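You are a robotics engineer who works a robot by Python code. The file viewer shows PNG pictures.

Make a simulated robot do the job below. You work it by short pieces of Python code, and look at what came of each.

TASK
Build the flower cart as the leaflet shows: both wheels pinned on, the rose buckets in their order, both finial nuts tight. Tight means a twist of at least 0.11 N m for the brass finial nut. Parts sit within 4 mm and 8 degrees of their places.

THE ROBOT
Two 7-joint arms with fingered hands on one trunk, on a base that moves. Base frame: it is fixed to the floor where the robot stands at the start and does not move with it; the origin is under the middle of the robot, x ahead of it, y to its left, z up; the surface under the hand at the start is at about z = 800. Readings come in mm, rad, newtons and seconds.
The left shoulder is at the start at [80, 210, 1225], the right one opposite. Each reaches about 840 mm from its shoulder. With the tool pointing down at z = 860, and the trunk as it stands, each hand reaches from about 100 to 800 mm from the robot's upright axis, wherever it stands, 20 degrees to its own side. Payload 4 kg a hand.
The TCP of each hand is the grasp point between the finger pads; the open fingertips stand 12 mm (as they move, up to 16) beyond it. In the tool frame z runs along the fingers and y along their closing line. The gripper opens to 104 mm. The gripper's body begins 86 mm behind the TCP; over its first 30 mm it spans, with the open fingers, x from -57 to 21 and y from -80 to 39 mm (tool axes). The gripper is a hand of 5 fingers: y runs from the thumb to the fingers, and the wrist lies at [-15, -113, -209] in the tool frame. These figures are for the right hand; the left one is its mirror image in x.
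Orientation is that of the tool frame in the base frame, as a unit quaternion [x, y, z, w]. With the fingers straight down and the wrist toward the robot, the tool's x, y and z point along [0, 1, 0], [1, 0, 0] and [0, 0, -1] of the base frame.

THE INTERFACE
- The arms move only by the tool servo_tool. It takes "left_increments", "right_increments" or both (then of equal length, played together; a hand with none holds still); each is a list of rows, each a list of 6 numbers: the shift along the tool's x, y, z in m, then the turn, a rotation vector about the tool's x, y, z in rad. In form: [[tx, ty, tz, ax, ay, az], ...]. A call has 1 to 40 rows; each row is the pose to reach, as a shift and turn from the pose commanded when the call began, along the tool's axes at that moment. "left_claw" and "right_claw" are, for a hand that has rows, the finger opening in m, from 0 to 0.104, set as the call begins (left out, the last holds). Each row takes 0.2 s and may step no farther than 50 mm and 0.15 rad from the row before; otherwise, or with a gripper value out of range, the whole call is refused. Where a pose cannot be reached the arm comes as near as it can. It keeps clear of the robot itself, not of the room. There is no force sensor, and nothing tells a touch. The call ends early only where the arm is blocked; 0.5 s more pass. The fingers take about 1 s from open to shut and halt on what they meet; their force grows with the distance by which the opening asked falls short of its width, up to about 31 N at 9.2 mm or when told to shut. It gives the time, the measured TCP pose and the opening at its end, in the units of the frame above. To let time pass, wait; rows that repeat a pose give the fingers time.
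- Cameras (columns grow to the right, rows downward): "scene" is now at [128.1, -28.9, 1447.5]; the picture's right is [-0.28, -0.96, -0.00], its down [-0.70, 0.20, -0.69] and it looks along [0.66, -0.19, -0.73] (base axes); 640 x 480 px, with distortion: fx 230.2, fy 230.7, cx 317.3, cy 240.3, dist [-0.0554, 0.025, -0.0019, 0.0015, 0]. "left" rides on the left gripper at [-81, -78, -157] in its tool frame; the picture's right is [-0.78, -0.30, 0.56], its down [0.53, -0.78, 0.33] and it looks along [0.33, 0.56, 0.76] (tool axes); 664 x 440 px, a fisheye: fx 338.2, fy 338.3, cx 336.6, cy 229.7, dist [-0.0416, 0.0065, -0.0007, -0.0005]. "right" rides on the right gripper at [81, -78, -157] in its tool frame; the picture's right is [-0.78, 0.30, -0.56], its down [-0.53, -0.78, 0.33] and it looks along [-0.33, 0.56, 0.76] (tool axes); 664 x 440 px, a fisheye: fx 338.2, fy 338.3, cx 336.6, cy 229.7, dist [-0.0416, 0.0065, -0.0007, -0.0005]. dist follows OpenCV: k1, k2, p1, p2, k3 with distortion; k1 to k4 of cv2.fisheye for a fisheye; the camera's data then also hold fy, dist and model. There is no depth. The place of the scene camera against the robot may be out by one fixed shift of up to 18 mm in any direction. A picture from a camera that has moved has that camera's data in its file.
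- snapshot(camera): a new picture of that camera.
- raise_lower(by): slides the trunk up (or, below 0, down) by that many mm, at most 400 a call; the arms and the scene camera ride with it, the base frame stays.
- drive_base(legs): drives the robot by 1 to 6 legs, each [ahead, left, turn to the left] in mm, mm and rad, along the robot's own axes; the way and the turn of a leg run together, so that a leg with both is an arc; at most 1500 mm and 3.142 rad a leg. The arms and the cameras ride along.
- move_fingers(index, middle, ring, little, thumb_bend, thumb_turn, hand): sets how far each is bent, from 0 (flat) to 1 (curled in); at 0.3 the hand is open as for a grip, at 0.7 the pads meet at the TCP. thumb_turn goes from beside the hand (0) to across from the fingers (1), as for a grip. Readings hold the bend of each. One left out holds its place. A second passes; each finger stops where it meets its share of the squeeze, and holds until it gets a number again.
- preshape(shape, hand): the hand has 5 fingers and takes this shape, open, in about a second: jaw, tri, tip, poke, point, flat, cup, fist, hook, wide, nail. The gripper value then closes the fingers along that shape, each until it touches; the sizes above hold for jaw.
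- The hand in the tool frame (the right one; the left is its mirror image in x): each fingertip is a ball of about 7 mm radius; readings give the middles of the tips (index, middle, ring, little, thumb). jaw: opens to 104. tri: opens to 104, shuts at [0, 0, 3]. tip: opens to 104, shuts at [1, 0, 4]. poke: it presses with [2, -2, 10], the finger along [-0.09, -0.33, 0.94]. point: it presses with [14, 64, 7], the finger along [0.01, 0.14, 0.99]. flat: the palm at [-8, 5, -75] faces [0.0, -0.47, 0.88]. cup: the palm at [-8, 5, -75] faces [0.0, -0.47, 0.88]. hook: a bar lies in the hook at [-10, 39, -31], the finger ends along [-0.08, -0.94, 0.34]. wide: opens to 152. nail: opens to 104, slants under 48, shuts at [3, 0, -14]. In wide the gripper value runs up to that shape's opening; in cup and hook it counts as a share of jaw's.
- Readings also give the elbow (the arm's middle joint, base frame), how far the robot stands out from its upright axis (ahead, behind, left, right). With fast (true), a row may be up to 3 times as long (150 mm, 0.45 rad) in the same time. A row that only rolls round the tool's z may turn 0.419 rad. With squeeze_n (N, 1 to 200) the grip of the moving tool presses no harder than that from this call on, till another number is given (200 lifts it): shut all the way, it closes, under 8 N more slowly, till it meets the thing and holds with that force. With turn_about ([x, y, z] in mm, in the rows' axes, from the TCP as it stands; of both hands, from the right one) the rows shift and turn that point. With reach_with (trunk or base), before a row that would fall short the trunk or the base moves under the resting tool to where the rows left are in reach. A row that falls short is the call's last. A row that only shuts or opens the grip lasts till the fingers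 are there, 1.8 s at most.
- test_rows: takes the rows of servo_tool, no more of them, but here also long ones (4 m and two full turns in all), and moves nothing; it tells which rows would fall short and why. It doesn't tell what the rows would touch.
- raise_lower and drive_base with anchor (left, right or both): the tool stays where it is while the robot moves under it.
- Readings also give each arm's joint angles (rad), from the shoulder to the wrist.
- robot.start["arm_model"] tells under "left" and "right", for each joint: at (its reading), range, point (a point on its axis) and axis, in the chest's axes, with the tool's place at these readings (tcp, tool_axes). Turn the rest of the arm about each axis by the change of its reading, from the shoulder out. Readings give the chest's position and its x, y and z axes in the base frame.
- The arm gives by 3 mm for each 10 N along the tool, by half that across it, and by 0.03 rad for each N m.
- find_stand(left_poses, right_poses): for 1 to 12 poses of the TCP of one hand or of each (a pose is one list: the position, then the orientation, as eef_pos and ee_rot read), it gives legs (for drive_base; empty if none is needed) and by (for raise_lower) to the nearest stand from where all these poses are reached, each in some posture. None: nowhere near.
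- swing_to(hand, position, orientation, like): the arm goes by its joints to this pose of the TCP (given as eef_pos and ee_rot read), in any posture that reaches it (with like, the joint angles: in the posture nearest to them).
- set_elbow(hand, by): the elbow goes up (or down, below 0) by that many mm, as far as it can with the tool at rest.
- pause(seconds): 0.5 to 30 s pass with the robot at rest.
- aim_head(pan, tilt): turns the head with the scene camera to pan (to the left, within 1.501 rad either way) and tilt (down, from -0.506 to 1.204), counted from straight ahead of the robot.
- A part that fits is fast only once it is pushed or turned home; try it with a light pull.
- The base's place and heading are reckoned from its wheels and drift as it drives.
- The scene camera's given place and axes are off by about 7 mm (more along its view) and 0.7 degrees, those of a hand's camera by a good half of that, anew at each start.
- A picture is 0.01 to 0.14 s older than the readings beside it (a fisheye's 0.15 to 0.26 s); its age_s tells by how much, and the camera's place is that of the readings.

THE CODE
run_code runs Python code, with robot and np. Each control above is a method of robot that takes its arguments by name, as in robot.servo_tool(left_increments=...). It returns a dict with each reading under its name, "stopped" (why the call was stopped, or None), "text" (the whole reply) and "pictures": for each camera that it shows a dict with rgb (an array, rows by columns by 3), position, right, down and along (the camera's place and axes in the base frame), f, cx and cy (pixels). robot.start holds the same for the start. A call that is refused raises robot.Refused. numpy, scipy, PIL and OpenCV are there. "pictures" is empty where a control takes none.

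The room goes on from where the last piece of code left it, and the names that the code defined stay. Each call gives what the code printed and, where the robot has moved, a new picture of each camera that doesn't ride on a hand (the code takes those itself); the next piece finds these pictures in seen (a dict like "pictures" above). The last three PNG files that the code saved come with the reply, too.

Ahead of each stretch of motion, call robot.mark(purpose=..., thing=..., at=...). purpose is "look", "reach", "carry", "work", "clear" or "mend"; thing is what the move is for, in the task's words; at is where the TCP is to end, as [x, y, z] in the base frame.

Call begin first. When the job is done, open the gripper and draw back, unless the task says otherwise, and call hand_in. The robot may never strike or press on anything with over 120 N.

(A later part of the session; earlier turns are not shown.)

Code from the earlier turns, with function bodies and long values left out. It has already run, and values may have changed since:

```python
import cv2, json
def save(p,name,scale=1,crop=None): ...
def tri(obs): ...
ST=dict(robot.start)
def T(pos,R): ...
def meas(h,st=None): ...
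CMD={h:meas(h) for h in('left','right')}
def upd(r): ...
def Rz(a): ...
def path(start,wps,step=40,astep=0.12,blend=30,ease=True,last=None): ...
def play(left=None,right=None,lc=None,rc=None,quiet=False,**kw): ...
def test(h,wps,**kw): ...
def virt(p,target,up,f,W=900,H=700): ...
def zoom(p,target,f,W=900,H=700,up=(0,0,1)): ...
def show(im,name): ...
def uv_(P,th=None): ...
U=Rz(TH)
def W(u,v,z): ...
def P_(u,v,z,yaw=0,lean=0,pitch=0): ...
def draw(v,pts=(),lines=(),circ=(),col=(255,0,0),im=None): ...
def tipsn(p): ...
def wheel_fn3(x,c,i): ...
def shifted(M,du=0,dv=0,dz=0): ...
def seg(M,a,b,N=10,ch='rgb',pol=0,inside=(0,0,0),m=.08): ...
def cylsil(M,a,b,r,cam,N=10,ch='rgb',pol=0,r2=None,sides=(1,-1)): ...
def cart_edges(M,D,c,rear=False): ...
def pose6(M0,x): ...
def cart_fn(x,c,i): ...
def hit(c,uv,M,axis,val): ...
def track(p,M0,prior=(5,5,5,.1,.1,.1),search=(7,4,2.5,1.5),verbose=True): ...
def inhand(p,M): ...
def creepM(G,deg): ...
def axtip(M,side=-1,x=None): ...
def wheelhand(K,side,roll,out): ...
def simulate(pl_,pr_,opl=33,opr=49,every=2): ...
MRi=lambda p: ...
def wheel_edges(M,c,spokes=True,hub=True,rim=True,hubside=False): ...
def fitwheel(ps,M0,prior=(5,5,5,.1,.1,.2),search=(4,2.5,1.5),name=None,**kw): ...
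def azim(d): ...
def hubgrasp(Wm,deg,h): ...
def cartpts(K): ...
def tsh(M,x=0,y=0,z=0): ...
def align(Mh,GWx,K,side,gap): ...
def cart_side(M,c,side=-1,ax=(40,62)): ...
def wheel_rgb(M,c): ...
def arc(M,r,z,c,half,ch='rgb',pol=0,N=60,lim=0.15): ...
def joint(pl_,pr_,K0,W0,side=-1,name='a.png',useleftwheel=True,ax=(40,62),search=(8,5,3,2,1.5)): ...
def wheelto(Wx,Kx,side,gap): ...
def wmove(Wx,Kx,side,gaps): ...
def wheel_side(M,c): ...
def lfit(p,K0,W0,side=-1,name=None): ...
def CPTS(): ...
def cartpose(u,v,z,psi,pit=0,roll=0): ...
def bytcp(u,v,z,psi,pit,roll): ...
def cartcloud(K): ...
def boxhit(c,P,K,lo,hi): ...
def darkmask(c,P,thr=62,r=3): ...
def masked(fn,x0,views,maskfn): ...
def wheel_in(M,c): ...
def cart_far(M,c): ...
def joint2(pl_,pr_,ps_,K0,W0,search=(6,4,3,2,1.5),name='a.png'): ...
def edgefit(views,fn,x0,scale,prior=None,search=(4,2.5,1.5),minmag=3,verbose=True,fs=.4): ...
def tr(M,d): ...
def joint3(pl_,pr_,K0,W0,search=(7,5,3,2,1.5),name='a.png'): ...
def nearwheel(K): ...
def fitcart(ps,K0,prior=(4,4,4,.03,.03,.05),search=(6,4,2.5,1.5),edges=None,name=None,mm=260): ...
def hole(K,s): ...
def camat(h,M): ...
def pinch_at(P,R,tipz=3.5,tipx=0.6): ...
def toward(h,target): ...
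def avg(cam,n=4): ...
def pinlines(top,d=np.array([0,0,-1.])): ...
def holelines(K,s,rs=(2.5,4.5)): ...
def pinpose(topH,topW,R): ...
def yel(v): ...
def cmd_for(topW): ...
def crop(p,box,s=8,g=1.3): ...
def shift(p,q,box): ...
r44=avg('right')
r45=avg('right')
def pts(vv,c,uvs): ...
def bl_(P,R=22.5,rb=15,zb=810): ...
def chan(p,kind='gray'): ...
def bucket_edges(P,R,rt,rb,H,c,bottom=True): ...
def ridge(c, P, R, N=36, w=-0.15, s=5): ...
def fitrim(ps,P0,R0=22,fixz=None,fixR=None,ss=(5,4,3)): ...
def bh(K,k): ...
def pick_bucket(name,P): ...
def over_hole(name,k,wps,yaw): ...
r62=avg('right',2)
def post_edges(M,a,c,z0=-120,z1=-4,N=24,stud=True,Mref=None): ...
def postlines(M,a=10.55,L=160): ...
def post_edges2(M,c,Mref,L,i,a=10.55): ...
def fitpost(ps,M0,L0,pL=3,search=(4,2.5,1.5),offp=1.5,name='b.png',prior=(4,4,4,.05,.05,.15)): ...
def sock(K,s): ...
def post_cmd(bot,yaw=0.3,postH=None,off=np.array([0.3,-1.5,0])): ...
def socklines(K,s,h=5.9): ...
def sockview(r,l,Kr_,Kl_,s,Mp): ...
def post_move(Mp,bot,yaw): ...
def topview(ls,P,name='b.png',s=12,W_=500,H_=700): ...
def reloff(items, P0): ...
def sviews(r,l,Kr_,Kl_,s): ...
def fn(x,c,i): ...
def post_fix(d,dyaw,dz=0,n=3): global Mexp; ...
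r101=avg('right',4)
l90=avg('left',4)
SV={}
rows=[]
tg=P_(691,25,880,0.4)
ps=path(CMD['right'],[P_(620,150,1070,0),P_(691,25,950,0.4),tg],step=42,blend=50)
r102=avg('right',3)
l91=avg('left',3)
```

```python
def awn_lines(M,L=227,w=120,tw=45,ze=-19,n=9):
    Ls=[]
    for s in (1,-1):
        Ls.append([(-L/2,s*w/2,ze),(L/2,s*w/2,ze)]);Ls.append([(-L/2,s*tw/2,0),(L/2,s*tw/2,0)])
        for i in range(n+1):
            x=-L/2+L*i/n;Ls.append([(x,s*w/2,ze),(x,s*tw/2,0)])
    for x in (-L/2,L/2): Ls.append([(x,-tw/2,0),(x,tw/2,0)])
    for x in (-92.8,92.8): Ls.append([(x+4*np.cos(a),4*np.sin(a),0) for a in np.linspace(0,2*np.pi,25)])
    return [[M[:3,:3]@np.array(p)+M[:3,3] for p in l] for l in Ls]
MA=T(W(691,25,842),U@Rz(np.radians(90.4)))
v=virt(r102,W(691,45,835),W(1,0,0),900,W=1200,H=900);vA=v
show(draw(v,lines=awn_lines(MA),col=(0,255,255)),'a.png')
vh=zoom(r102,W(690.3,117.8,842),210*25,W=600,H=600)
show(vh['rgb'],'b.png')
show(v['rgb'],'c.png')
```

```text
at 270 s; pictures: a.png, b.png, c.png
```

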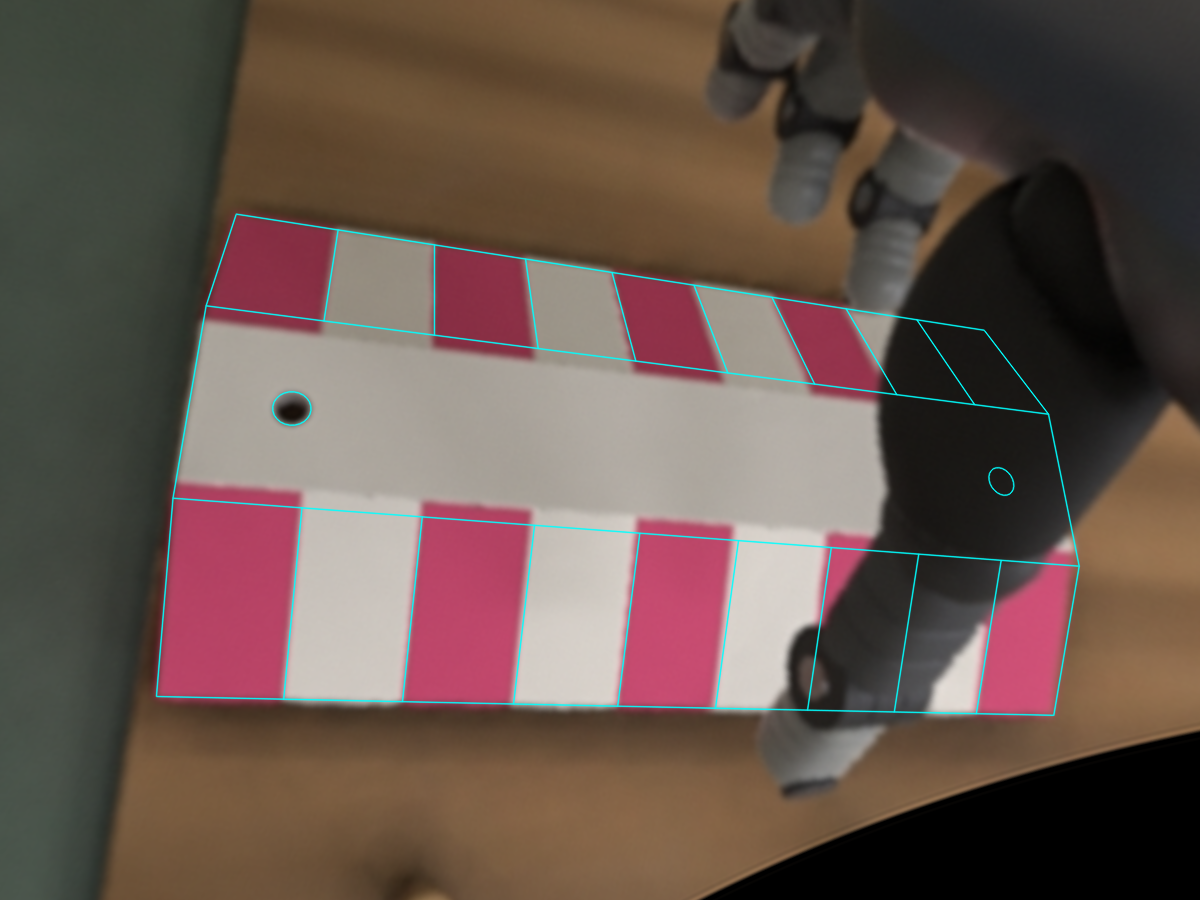

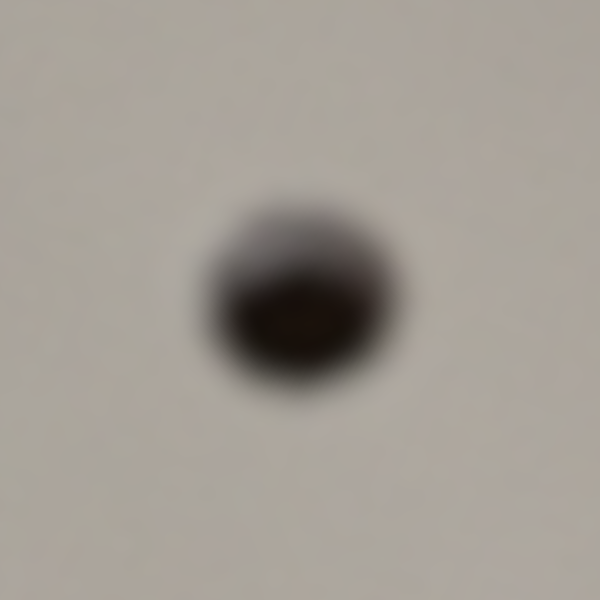

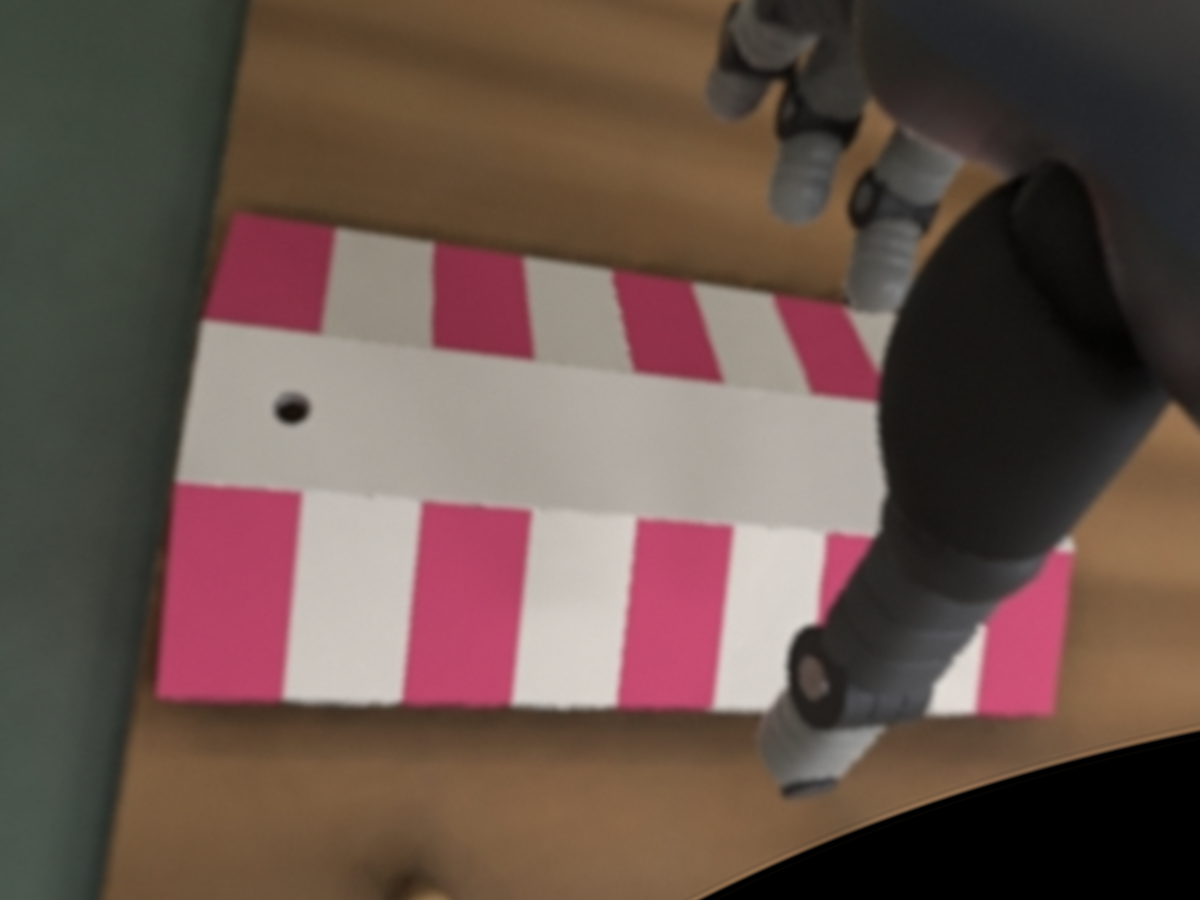

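```python
tg=P_(691,25,823,0.4)
ps=path(CMD['right'],[tg],step=20,last=4)
play(right=ps+[tg],rc=134)
print(ST['right_fingertips'],ST['right_grip_width'],ST['right_bend'])
Mm=meas('right');print(uv_(Mm[:3,3]));print([uv_(Mm[:3,:3]@np.array(t)+Mm[:3,3]).round(1) for t in ST['right_fingertips']])
r103=avg('right',2); l92=avg('left',2)
save(r103,'a.png',1.5); show(zoom(l92,W(691,25,840),2600,W=900,H=600)['rgb'],'b.png')
```

```text
right pos [ 662.6 -195.7  823.1] err [-0.6 -0.1  0.1] rot err [ 0.001 -0.002  0.002] grip 135.1 q [0.199, 0.145, -0.565, 1.203, -0.187, -0.716, 0.44]
[[6.4, 72.7, -6.7], [-10.7, 73.9, -6.3], [-27.1, 75.3, -9.3], [-43.6, 69.5, -29.8], [-0.4, -75.1, -7.8]] 135.1 [0.22, 0.22, 0.2, 0.11, 0.0, 1.0]
[690.453  24.738 823.1  ]
[array([763.1,  31.8, 829.9]), array([764.4,  14.7, 829.5]), array([766. ,  -1.7, 832.4]), array([760.3, -18.3, 852.9]), array([615.4,  23.6, 830.8])]
at 272 s; pictures: scene, a.png, b.png
```

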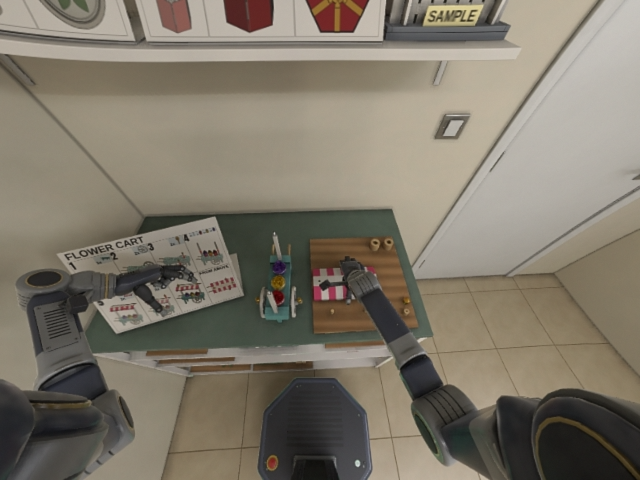

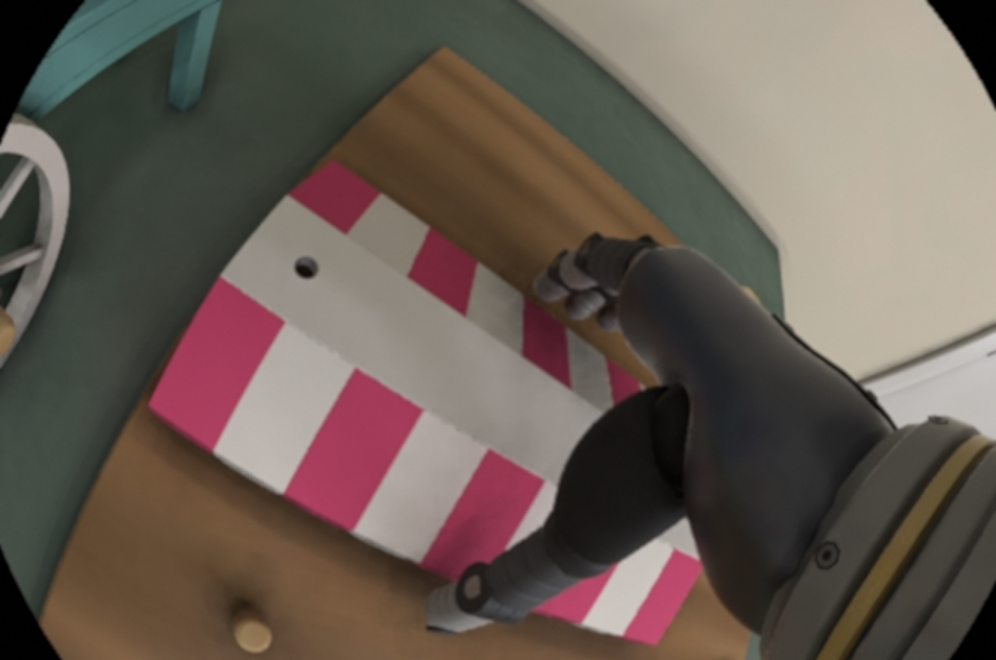

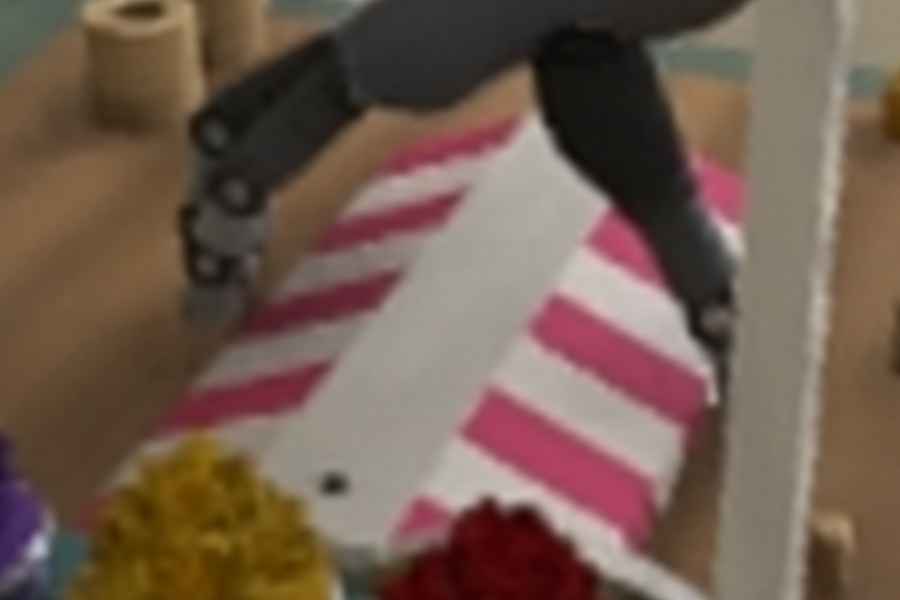

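```python
tg=P_(690.5,29.5,816.5,0.4)
ps=path(CMD['right'],[tg],step=4,last=2)
play(right=ps+[tg])
Mm=meas('right');print(uv_(Mm[:3,3]))
play(right=[tg]*4,rc=118,squeeze_n=200)
print(ST['right_fingertips'],ST['right_grip_width'],ST['right_bend'])
Mm=meas('right');print(uv_(Mm[:3,3]));print([uv_(Mm[:3,:3]@np.array(t)+Mm[:3,3]).round(1) for t in ST['right_fingertips']])
r104=avg('right',2); l93=avg('left',2)
save(r104,'a.png',1.5); show(zoom(l93,W(691,25,840),2600,W=900,H=600)['rgb'],'b.png')
```

```text
right pos [ 662.1 -191.   817.4] err [-2.1  0.2  0.9] rot err [ 0.001 -0.002  0.002] grip 134.6 q [0.182, 0.154, -0.571, 1.175, -0.202, -0.698, 0.475]
[688.487  29.036 817.4  ]
right pos [ 664.2 -190.7  817.7] err [0.  0.5 1.2] rot err [ 0.001 -0.004  0.002] grip 116.7 q [0.183, 0.152, -0.569, 1.175, -0.202, -0.696, 0.473]
[[6.3, 65.6, -0.8], [-10.5, 65.8, -0.2], [-26.8, 66.1, -4.2], [-42.3, 57.4, -20.3], [0.0, -67.8, -3.3]] 116.7 [0.26, 0.26, 0.26, 0.31, 0.06, 0.97]
[690.383  29.987 817.7  ]
[array([755.9,  36.9, 818.8]), array([756.3,  20.1, 818.1]), array([756.7,   3.8, 822.1]), array([748.1, -11.8, 838.1]), array([622.6,  29.4, 820.7])]
at 275 s; pictures: scene, a.png, b.png
```

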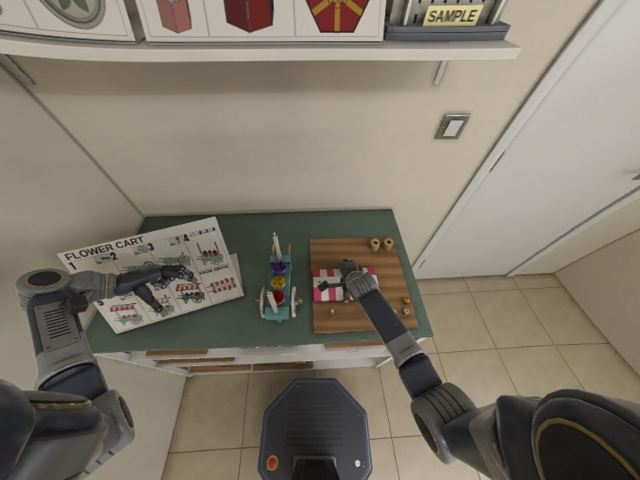

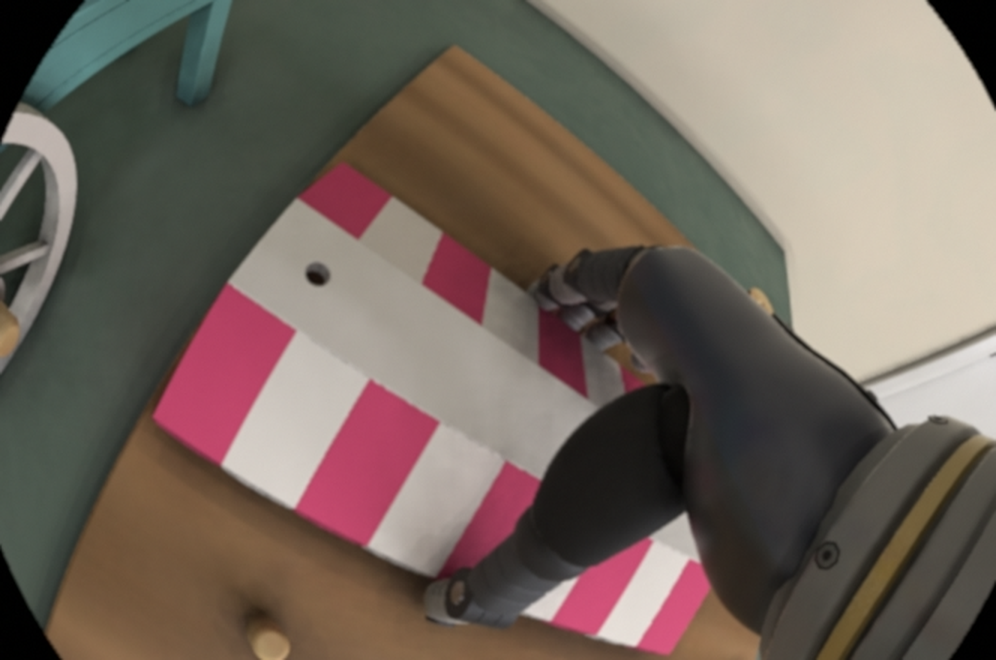

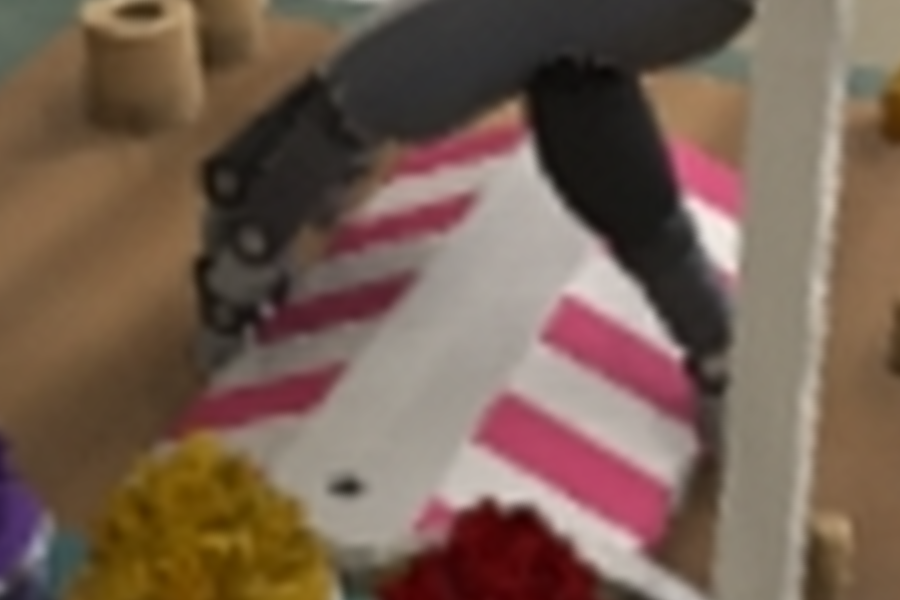

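```python
play(right=[tg]*2,rc=113)
print(ST['right_fingertips'],ST['right_grip_width'],ST['right_bend'])
r105=avg('right',2)
robot.mark(purpose='carry',thing='awning',at=list(map(float,W(657,255,1015))))
tg2=shifted(tg,0,0,14)
play(right=path(CMD['right'],[tg2],step=6,last=4)+[tg2])
print(ST['right_fingertips'],ST['right_grip_width'],ST['right_bend'],ST['t'])
r106=avg('right',2); l94=avg('left',2)
print(ST['t'])
save(r105,'a.png',1.5);save(r106,'b.png',1.5); show(zoom(l94,W(691,25,840),2600,W=900,H=600)['rgb'],'c.png')
```

```text
right pos [ 662.2 -191.2  816.7] err [-2.  -0.   0.2] rot err [ 0.001 -0.002  0.005] grip 116.6 q [0.183, 0.152, -0.571, 1.176, -0.199, -0.702, 0.468]
[[6.3, 65.6, -0.8], [-10.5, 65.8, -0.2], [-26.8, 66.1, -4.2], [-42.3, 57.4, -20.3], [0.3, -65.8, -2.1]] 116.6 [0.27, 0.26, 0.26, 0.31, 0.13, 0.97]
right pos [ 661.6 -190.6  830.7] err [-2.6  0.6  0.2] rot err [ 0.001 -0.002  0.002] grip 116.6 q [0.187, 0.143, -0.567, 1.227, -0.192, -0.742, 0.452]
[[6.3, 65.6, -0.8], [-10.5, 65.8, -0.2], [-27.2, 65.1, -2.4], [-42.3, 57.4, -20.3], [0.8, -66.4, -1.7]] 116.6 [0.27, 0.26, 0.26, 0.31, 0.14, 0.97] 277.6
277.6
at 278 s; pictures: scene, a.png, b.png, c.png
```

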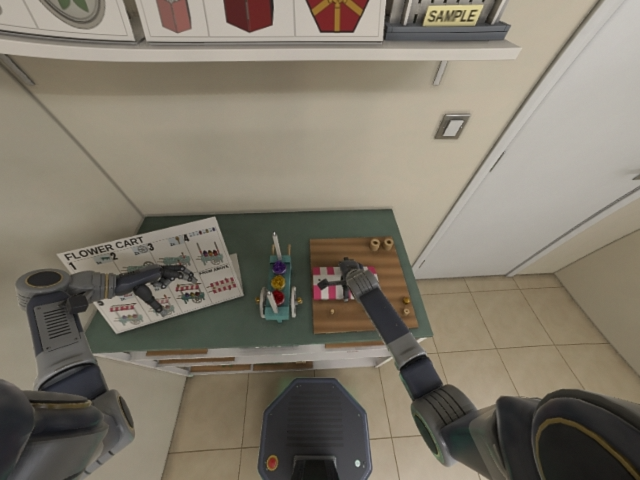

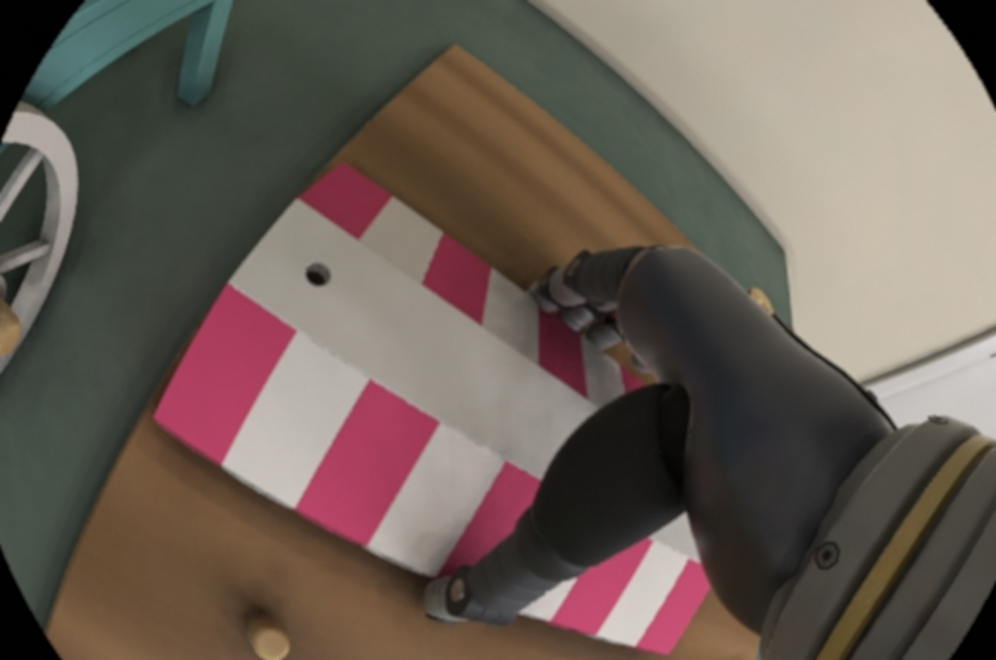

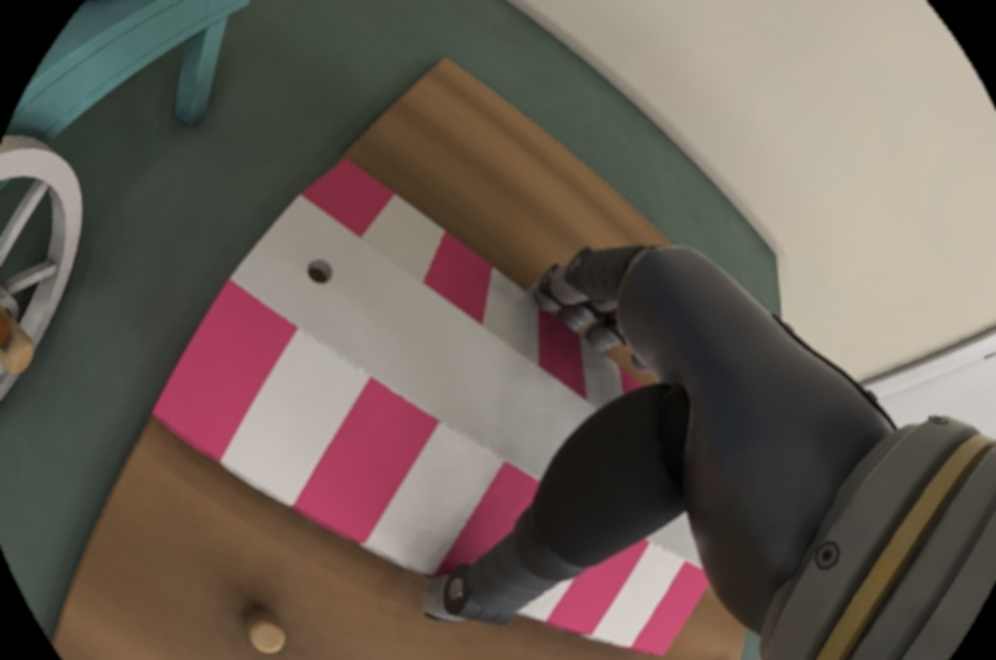

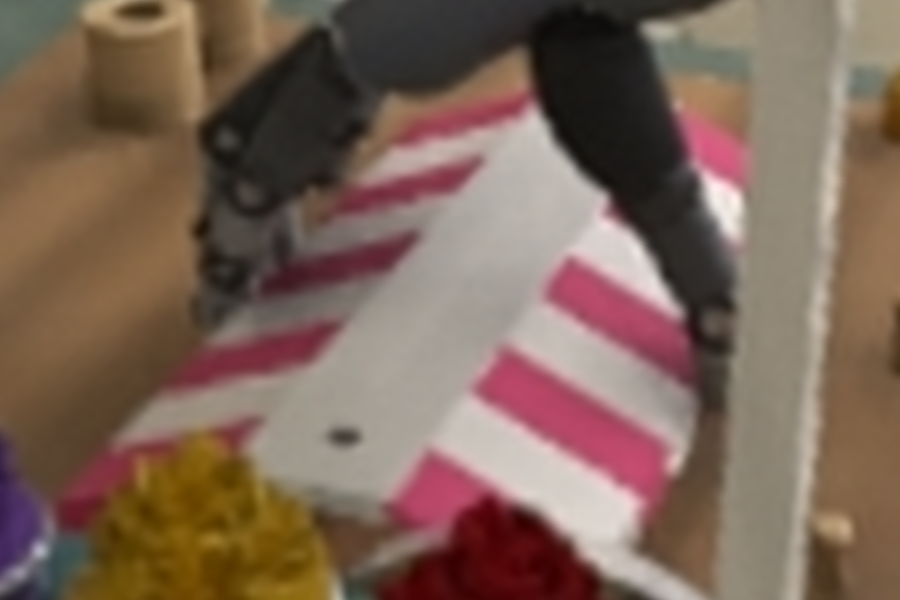

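```python
import time
pa=avg('right',2); time.sleep(2); pb=avg('right',2)
for box in ((195,160,235,200),(110,250,170,320),(400,380,460,430)):
    print(box, shift(r105,r106,box), shift(r106,pa,box), shift(pa,pb,box))
```

```text
(195, 160, 235, 200) (array([ 1.27, -1.87], dtype=float32), 0.977) (array([-0.01, -0.01], dtype=float32), 1.0) (array([-0., -0.], dtype=float32), 1.0)
(110, 250, 170, 320) (array([-0.62, -1.97], dtype=float32), 0.996) (array([0., 0.], dtype=float32), 1.0) (array([-0.  , -0.01], dtype=float32), 1.0)
(400, 380, 460, 430) (array([-2.9 ,  0.47], dtype=float32), 0.998) (array([ 0.01, -0.02], dtype=float32), 1.0) (array([-0.01,  0.01], dtype=float32), 1.0)
at 278 s; pictures: none, as the robot has not moved
```

```python
def handmask(c):
    # dark hand pixels + grey fingertips (right camera, this grip)
    im=c['rgb'].astype(float);m=(im.max(2)<75).astype(np.uint8)
    tp_=[]
    return cv2.dilate(m,np.ones((9,9),np.uint8))
def awn_edges(M,sh,xmin=-200):
    L,w,tw,ze,hx,hr=sh;E=[]
    xs=np.linspace(-L/2,L/2,10)
    for s in (1,-1):
        for i in range(9):
            if xs[i]<xmin: continue
            if i%2==0: E.append(seg(M,(xs[i],s*tw/2,0),(xs[i+1],s*tw/2,0),6,inside=(0,-s,0),m=.15))
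            E.append(seg(M,(xs[i],s*w/2,ze),(xs[i+1],s*w/2,ze),4,inside=(0,-s,0),m=.15))
        for i in range(10):
            if xs[i]<xmin: continue
            E.append(seg(M,(xs[i],s*w/2,ze),(xs[i],s*tw/2,0),8,inside=(1,0,0),m=.12))
    E.append(seg(M,(L/2,-tw/2,0),(L/2,tw/2,0),8,inside=(-1,0,0)))
    a=np.linspace(0,2*np.pi,17)[:-1];R=M[:3,:3]
    P=np.c_[hx+hr*np.cos(a),hr*np.sin(a),0*a];E.append((P@R.T+M[:3,3],np.tile(R@np.array([hx,0,0])+M[:3,3],(16,1)),np.c_[-np.sin(a),np.cos(a),0*a]@R.T,'rgb',0))
    return E
def awn_lines2(M,sh): 
    L,w,tw,ze,hx,hr=sh
    Ls=awn_lines(M,L,w,tw,ze)[:-2]
    for x in (-hx,hx): Ls.append([M[:3,:3]@np.array((x+hr*np.cos(a),hr*np.sin(a),0))+M[:3,3] for a in np.linspace(0,2*np.pi,25)])
    return Ls
sh0=[227,120,38,-19,92.8,3.8]
# shape + a pose per view (scale fixed by hole distance 93)
vs=[r102,r103,r104]
def fn(x,c,i):
    sh=[x[0],x[1],x[2],x[3],93.0,x[4]]
    return awn_edges(pose6(MA,x[5+6*i:11+6*i]),sh,xmin=-40)
x0=np.r_[227,120,38,-19,3.8,np.zeros(18)];x0[5+12+1]=2.5
x,_=edgefit(vs,fn,x0,[1,1,1,1,.3]+[1,1,1,.01,.01,.01]*3,search=(6,4,2.5,1.5))
print(x[:5]);print(x[5:].reshape(3,6))
shA=[x[0],x[1],x[2],x[3],93.0,x[4]]
y,_=edgefit([r106],lambda y,c,i:awn_edges(pose6(shifted(MA,-2.5,0,14),y),shA,xmin=-40),np.zeros(6),[1,1,1,.01,.01,.01],search=(6,4,2.5,1.5))
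MA1=pose6(shifted(MA,-2.5,0,14),y);print(y)
v=virt(r106,W(691,45,845),W(1,0,0),700,W=1200,H=900)
show(draw(v,lines=awn_lines2(MA1,shA),col=(0,255,255)),'a.png')
print([k for k in r106.keys()])
```

```text
n 608 med 0.17 in 0.95
[228.2   122.159  38.513 -19.02    3.727]
[[-0.037 -0.848 -1.684 -0.001  0.002  0.002]
 [ 0.569 -2.685 -1.53  -0.003  0.002  0.003]
 [ 1.044  0.333 -1.234 -0.003  0.003 -0.003]]
n 189 med 0.16 in 0.91
[ 0.248 -1.426 -3.276 -0.008 -0.013 -0.013]
['position', 'right', 'down', 'along', 'f', 'cx', 'cy', 'fy', 'dist', 'model', 'age_s', 'rgb', 'tag', 'cam', 'st', 'id', 'stand']
at 278 s; pictures: a.png
```

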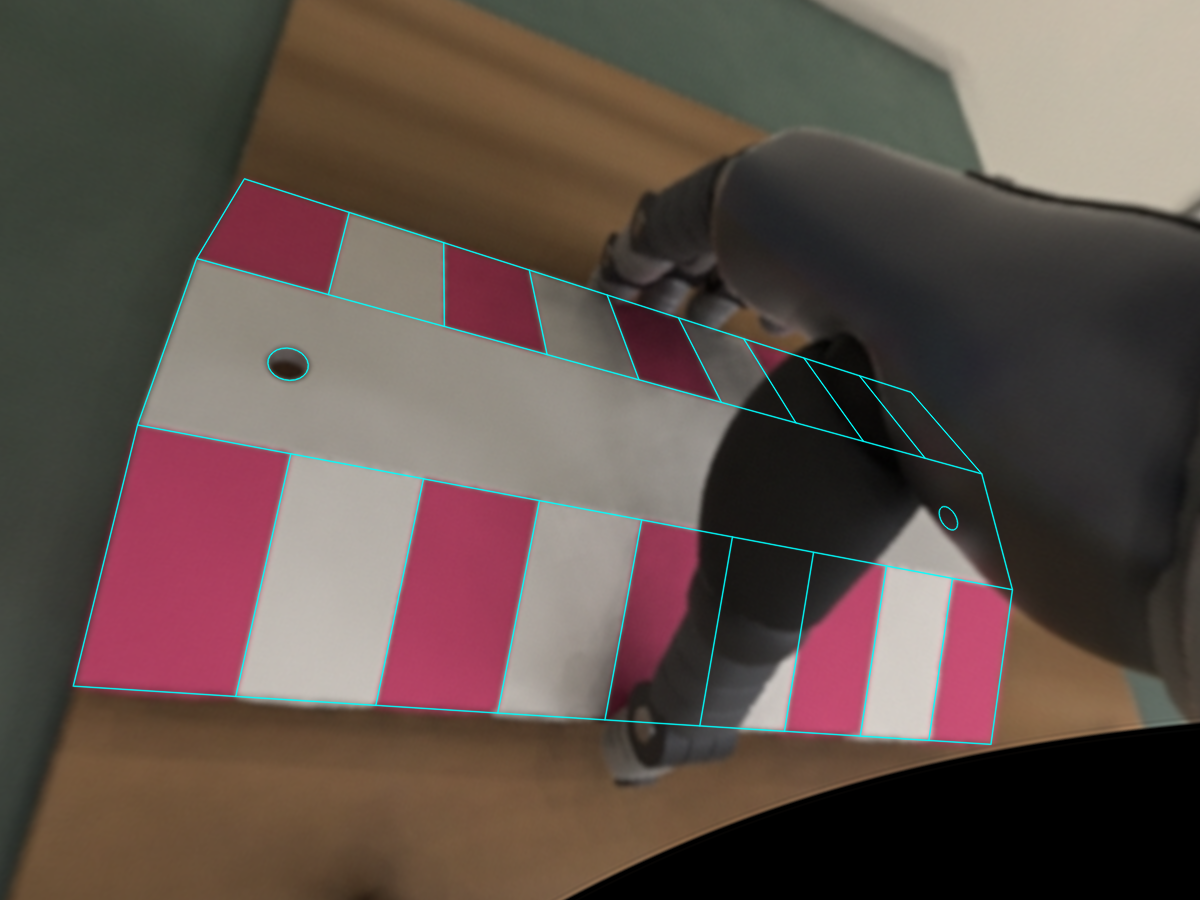

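```python
def awn_edges2(M,sh):
    L,w,tw,ze,hx,hr=sh;E=[]
    xs=np.linspace(-L/2,L/2,10)
    # +y side = thumb side
    for s,idx,ie in ((1,(0,2,6,8),(1,2,5,6,7,8,9)),(-1,(4,6,8),(4,5,6,7,8,9))):
        for i in idx:
            a,b=xs[i],xs[i+1]
            if s==1 and i==2: b=a+12
            if s==-1 and i==4: a=b-20
            E.append(seg(M,(a,s*tw/2,0),(b,s*tw/2,0),8,inside=(0,-s,0),m=.15))
        for i in ie:
            E.append(seg(M,(xs[i],s*w/2,ze),(xs[i],s*tw/2,0),8,inside=(1,0,0),m=.12))
    E.append(seg(M,(xs[0],w/2,ze),(xs[0],tw/2,0),8,inside=(1,0,0),m=.12))
    E.append(seg(M,(xs[6],-w/2,ze),(xs[9],-w/2,ze),16,inside=(0,1,0),m=.05))
    E.append(seg(M,(L/2,-tw/2,0),(L/2,tw/2,0),8,inside=(-1,0,0)))
    a=np.linspace(0,2*np.pi,17)[:-1];R=M[:3,:3]
    P=np.c_[hx+hr*np.cos(a),hr*np.sin(a),0*a];E.append((P@R.T+M[:3,3],np.tile(R@np.array([hx,0,0])+M[:3,3],(16,1)),np.c_[-np.sin(a),np.cos(a),0*a]@R.T,'rgb',0))
    return E
def fitawn(p,M0):
    y,_=edgefit([p],lambda y,c,i:awn_edges2(pose6(M0,y),shA),np.zeros(6),[1,1,1,.01,.01,.01],search=(5,2.5,1.5));return pose6(M0,y)
def desc(M):
    R=U.T@M[:3,:3];return np.r_[uv_(M[:3,3]),np.degrees(np.arctan2(R[1,0],R[0,0])),np.degrees(R[2,0]),np.degrees(R[2,1])].round(2)
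MA4=fitawn(r105,shifted(MA,-1,1,-1.3));MA1=fitawn(r106,MA1)
print('on tray',desc(MA4),'lifted',desc(MA1))
AH0=np.linalg.inv(meas('right',r105['st']))@MA4;AH=np.linalg.inv(meas('right',r106['st']))@MA1
print(AH0.round(3));print(AH.round(3))
# level reference: awning as it stood on the tray
def awn_pose(u,v,z,head): return T(W(u,v,z),U@Rz(np.radians(head)))
Hgoal=awn_pose(656.5,254.3,1060,179.3)@np.linalg.inv(AH)
print(uv_(Hgoal[:3,3]),(U.T@Hgoal[:3,:3]).round(3))
Hs=shifted(Hgoal,0,-115,42)
wps=[P_(690,32,900,3),P_(678,60,1030,55),Hs]
print(test('right',wps+[shifted(Hgoal,0,0,42),Hgoal,shifted(Hgoal,0,0,-22)]))
```

```text
n 197 med 0.16 in 0.98
n 202 med 0.17 in 0.96
on tray [690.41  26.22 841.35  90.3   -0.09  -0.1 ] lifted [689.9   25.26 852.72  89.62   0.68  -0.46]
[[  1.      0.007   0.003  -2.636]
 [  0.007  -1.     -0.001   1.76 ]
 [  0.003   0.001  -1.    -24.65 ]
 [  0.      0.      0.      1.   ]]
[[  1.      0.016  -0.01   -3.977]
 [  0.016  -1.     -0.007   2.007]
 [ -0.01    0.007  -1.    -22.023]
 [  0.      0.      0.      1.   ]]
[ 652.755  252.125 1037.952] [[-1.    -0.004  0.01 ]
 [-0.004  1.    -0.007]
 [-0.01  -0.007 -1.   ]]
every row is in reach
right fingertips at the last pose, as now bent (base frame): [[713.0, 97.0, 1016.0], [730.0, 92.0, 1016.0], [744.0, 86.0, 1019.0], [757.0, 74.0, 1036.0], [677.0, -29.0, 1018.0]]
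at 278 s; pictures: scene
```

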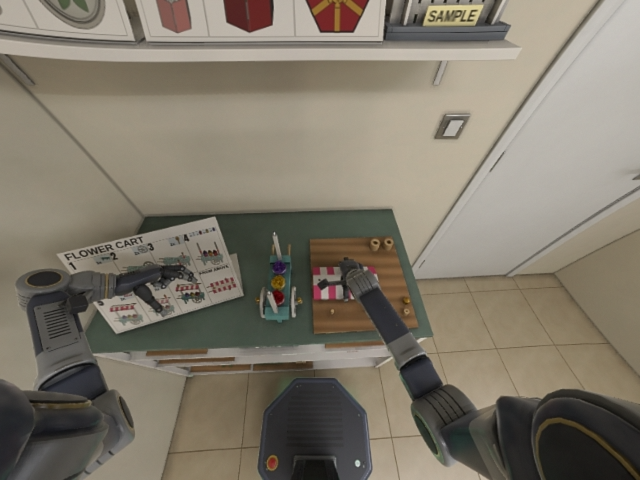

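```python
ps=path(CMD['right'],wps,step=28,astep=0.1,blend=50)
play(right=ps+[Hs])
print(ST['right_fingertips'],ST['right_grip_width'],ST['right_bend'],ST['t'])
r107=avg('right',4); l95=avg('left',4)
for box in ((195,160,235,200),(400,380,460,430)): print(shift(r106,r107,box))
save(r107,'a.png',1.5);save(l95,'b.png',1.5)
```

```text
right pos [ 662.4  -76.5 1080.3] err [-0.1  0.7  0.3] rot err [ 0.005  0.002 -0.004] grip 116.6 q [0.18, 0.693, -0.663, 1.484, 0.993, -1.641, -0.901]
[[4.8, 64.9, -1.8], [-11.7, 66.3, 1.1], [-27.2, 65.1, -2.4], [-42.3, 57.4, -20.3], [0.8, -66.4, -1.7]] 116.6 [0.27, 0.26, 0.27, 0.31, 0.12, 0.97] 282.1
(array([ 1.11, -4.18], dtype=float32), 0.757)
(array([-1.86,  1.31], dtype=float32), 0.876)
at 282 s; pictures: scene, a.png, b.png
```

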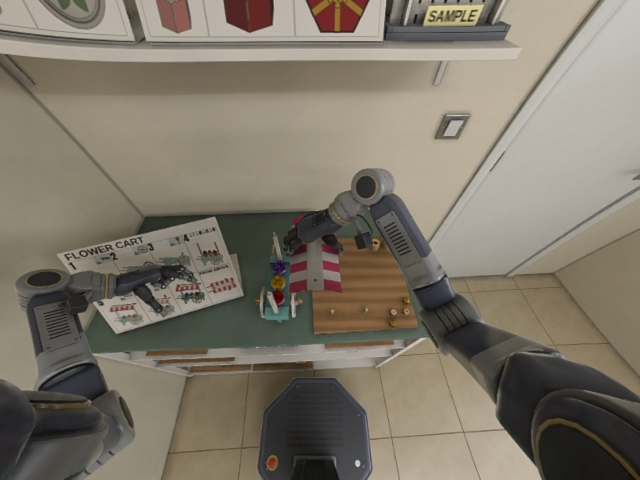

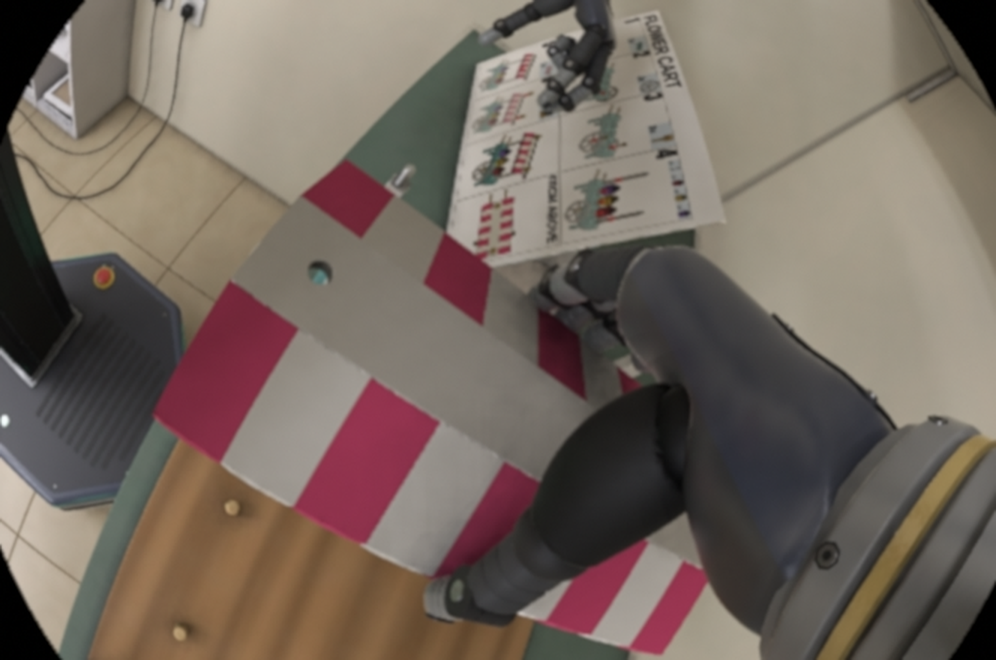

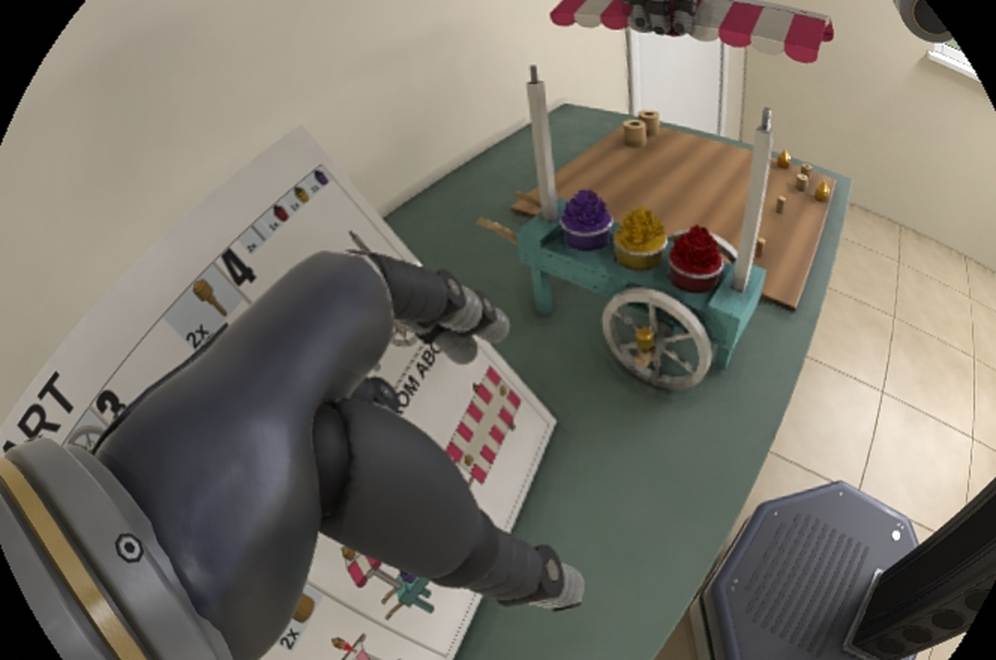

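```python
MA2=fitawn(r107,meas('right',r107['st'])@AH);print(desc(MA2))
AH2=np.linalg.inv(meas('right',r107['st']))@MA2;print(AH2.round(3))
sc107=avg('scene',6)
row=[]
for k,t in (('f',(563,255.3)),('b',(749.5,252.9))):
    d=np.linalg.norm(np.array(r107['position'])-W(*t,1042))
    v=zoom(r107,W(*t,1042),d*10,W=500,H=500); SV['q'+k]=v
    row.append(draw(v,pts=[W(*t,1050),W(*t,1034)]))
row2=[]
for k,t in (('f',(563,255.3)),('b',(749.5,252.9))):
    d=np.linalg.norm(np.array(sc107['position'])-W(*t,1042))
    v=zoom(sc107,W(*t,1042),d*5,W=500,H=500); SV['s'+k]=v
    row2.append(draw(v,pts=[W(*t,1050),W(*t,1034)]))
show(np.vstack([np.hstack(row),np.hstack(row2)]),'a.png')
v=zoom(l95,W(657,190,1070),1300,W=1100,H=500)
show(draw(v,lines=awn_lines2(MA2,shA),col=(0,255,255)),'b.png');show(v['rgb'],'c.png')
print(uv_(sc107['position']),uv_(r107['position']),uv_(l95['position']))
```

```text
n 198 med 0.23 in 0.94
[ 657.32  139.28 1102.83  179.17    0.59    0.03]
[[  1.      0.014  -0.017  -5.044]
 [  0.014  -1.     -0.003   1.508]
 [ -0.017   0.002  -1.    -22.505]
 [  0.      0.      0.      1.   ]]
[ 318.893  144.915 1595.3  ] [ 570.272   61.175 1237.   ] [ 497.244  576.441 1158.4  ]
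at 282 s; pictures: a.png, b.png, c.png
```

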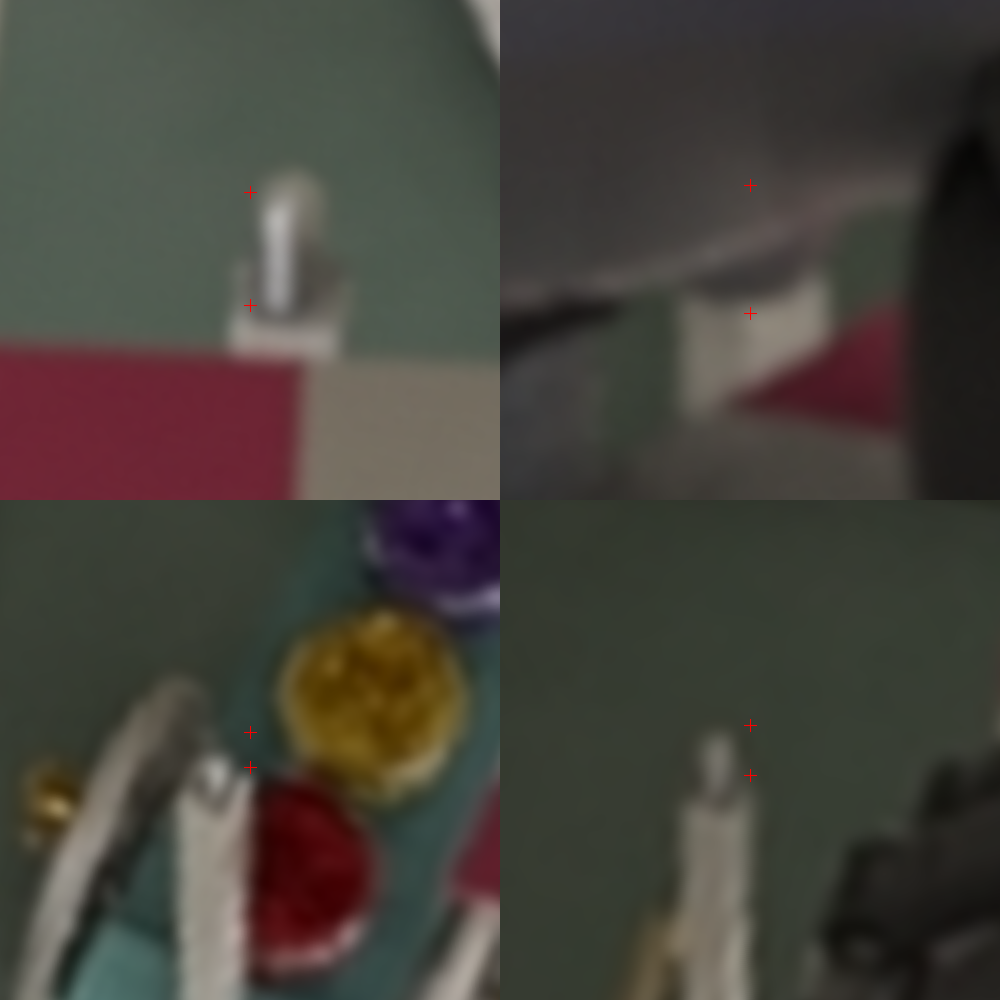

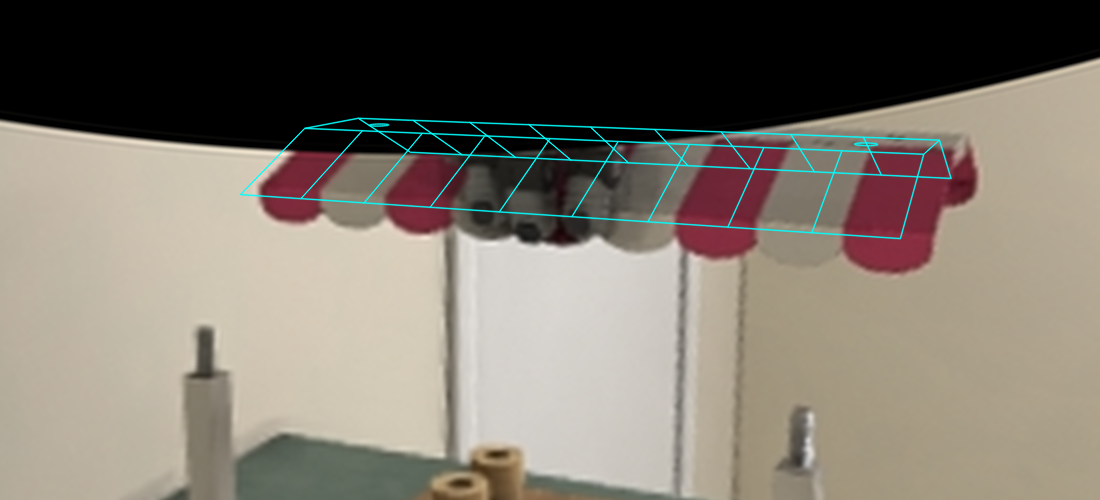

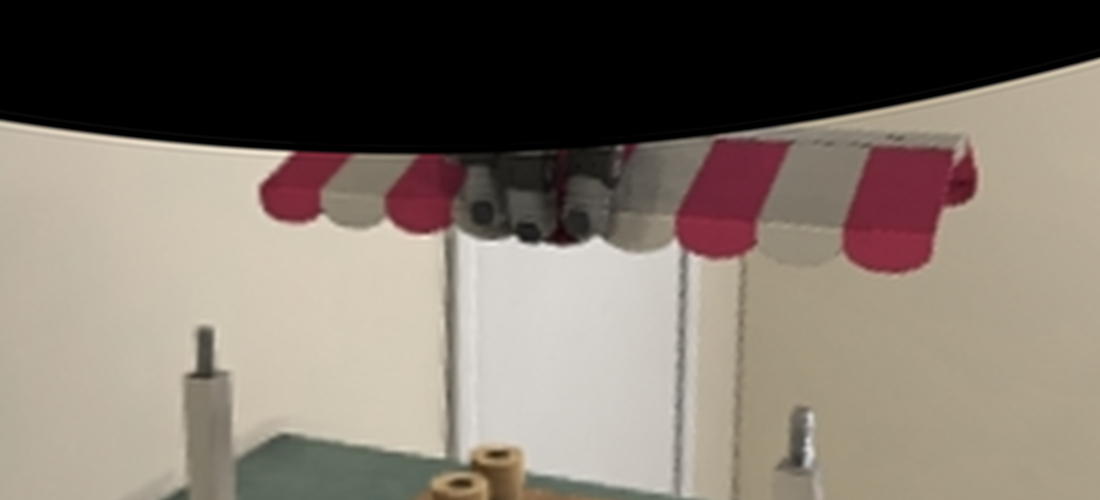

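```python
AH=AH2
Ag=awn_pose(660.2,254.8,1063,179.3)
Hg=toward('right',Ag@np.linalg.inv(AH))
ps=path(CMD['right'],[shifted(Hg,0,-4,40),Hg],step=22,blend=14,last=5)
print([uv_(p[:3,3]).round(0) for p in ps])
play(right=ps+[Hg])
print(ST['right_fingertips'],ST['right_grip_width'])
r108=avg('right',4); l96=avg('left',4); sc108=avg('scene',6)
MA3=fitawn(r108,meas('right',r108['st'])@AH);print(desc(MA3))
save(r108,'a.png',1.5);save(l96,'b.png',1.5)
```

```text
[array([ 653.,  150., 1080.]), array([ 654.,  169., 1080.]), array([ 654.,  190., 1080.]), array([ 655.,  210., 1080.]), array([ 655.,  231., 1080.]), array([ 656.,  245., 1076.]), array([ 656.,  250., 1065.]), array([ 656.,  251., 1053.]), array([ 656.,  252., 1045.]), array([ 656.,  253., 1040.])]
right pos [ 701.6   32.  1041.1] err [-0.5  0.6  1. ] rot err [-0.002  0.003  0.002] grip 116.6 q [-0.106, 0.764, -0.719, 1.239, 0.935, -1.368, -0.805]
[[5.6, 64.7, -0.9], [-11.7, 65.9, 0.3], [-27.2, 65.2, -2.5], [-42.3, 57.4, -20.3], [0.8, -66.4, -1.7]] 116.6
n 200 med 0.19 in 0.94
[ 658.83  252.37 1062.35 -179.7    -1.21    0.16]
at 285 s; pictures: scene, a.png, b.png
```

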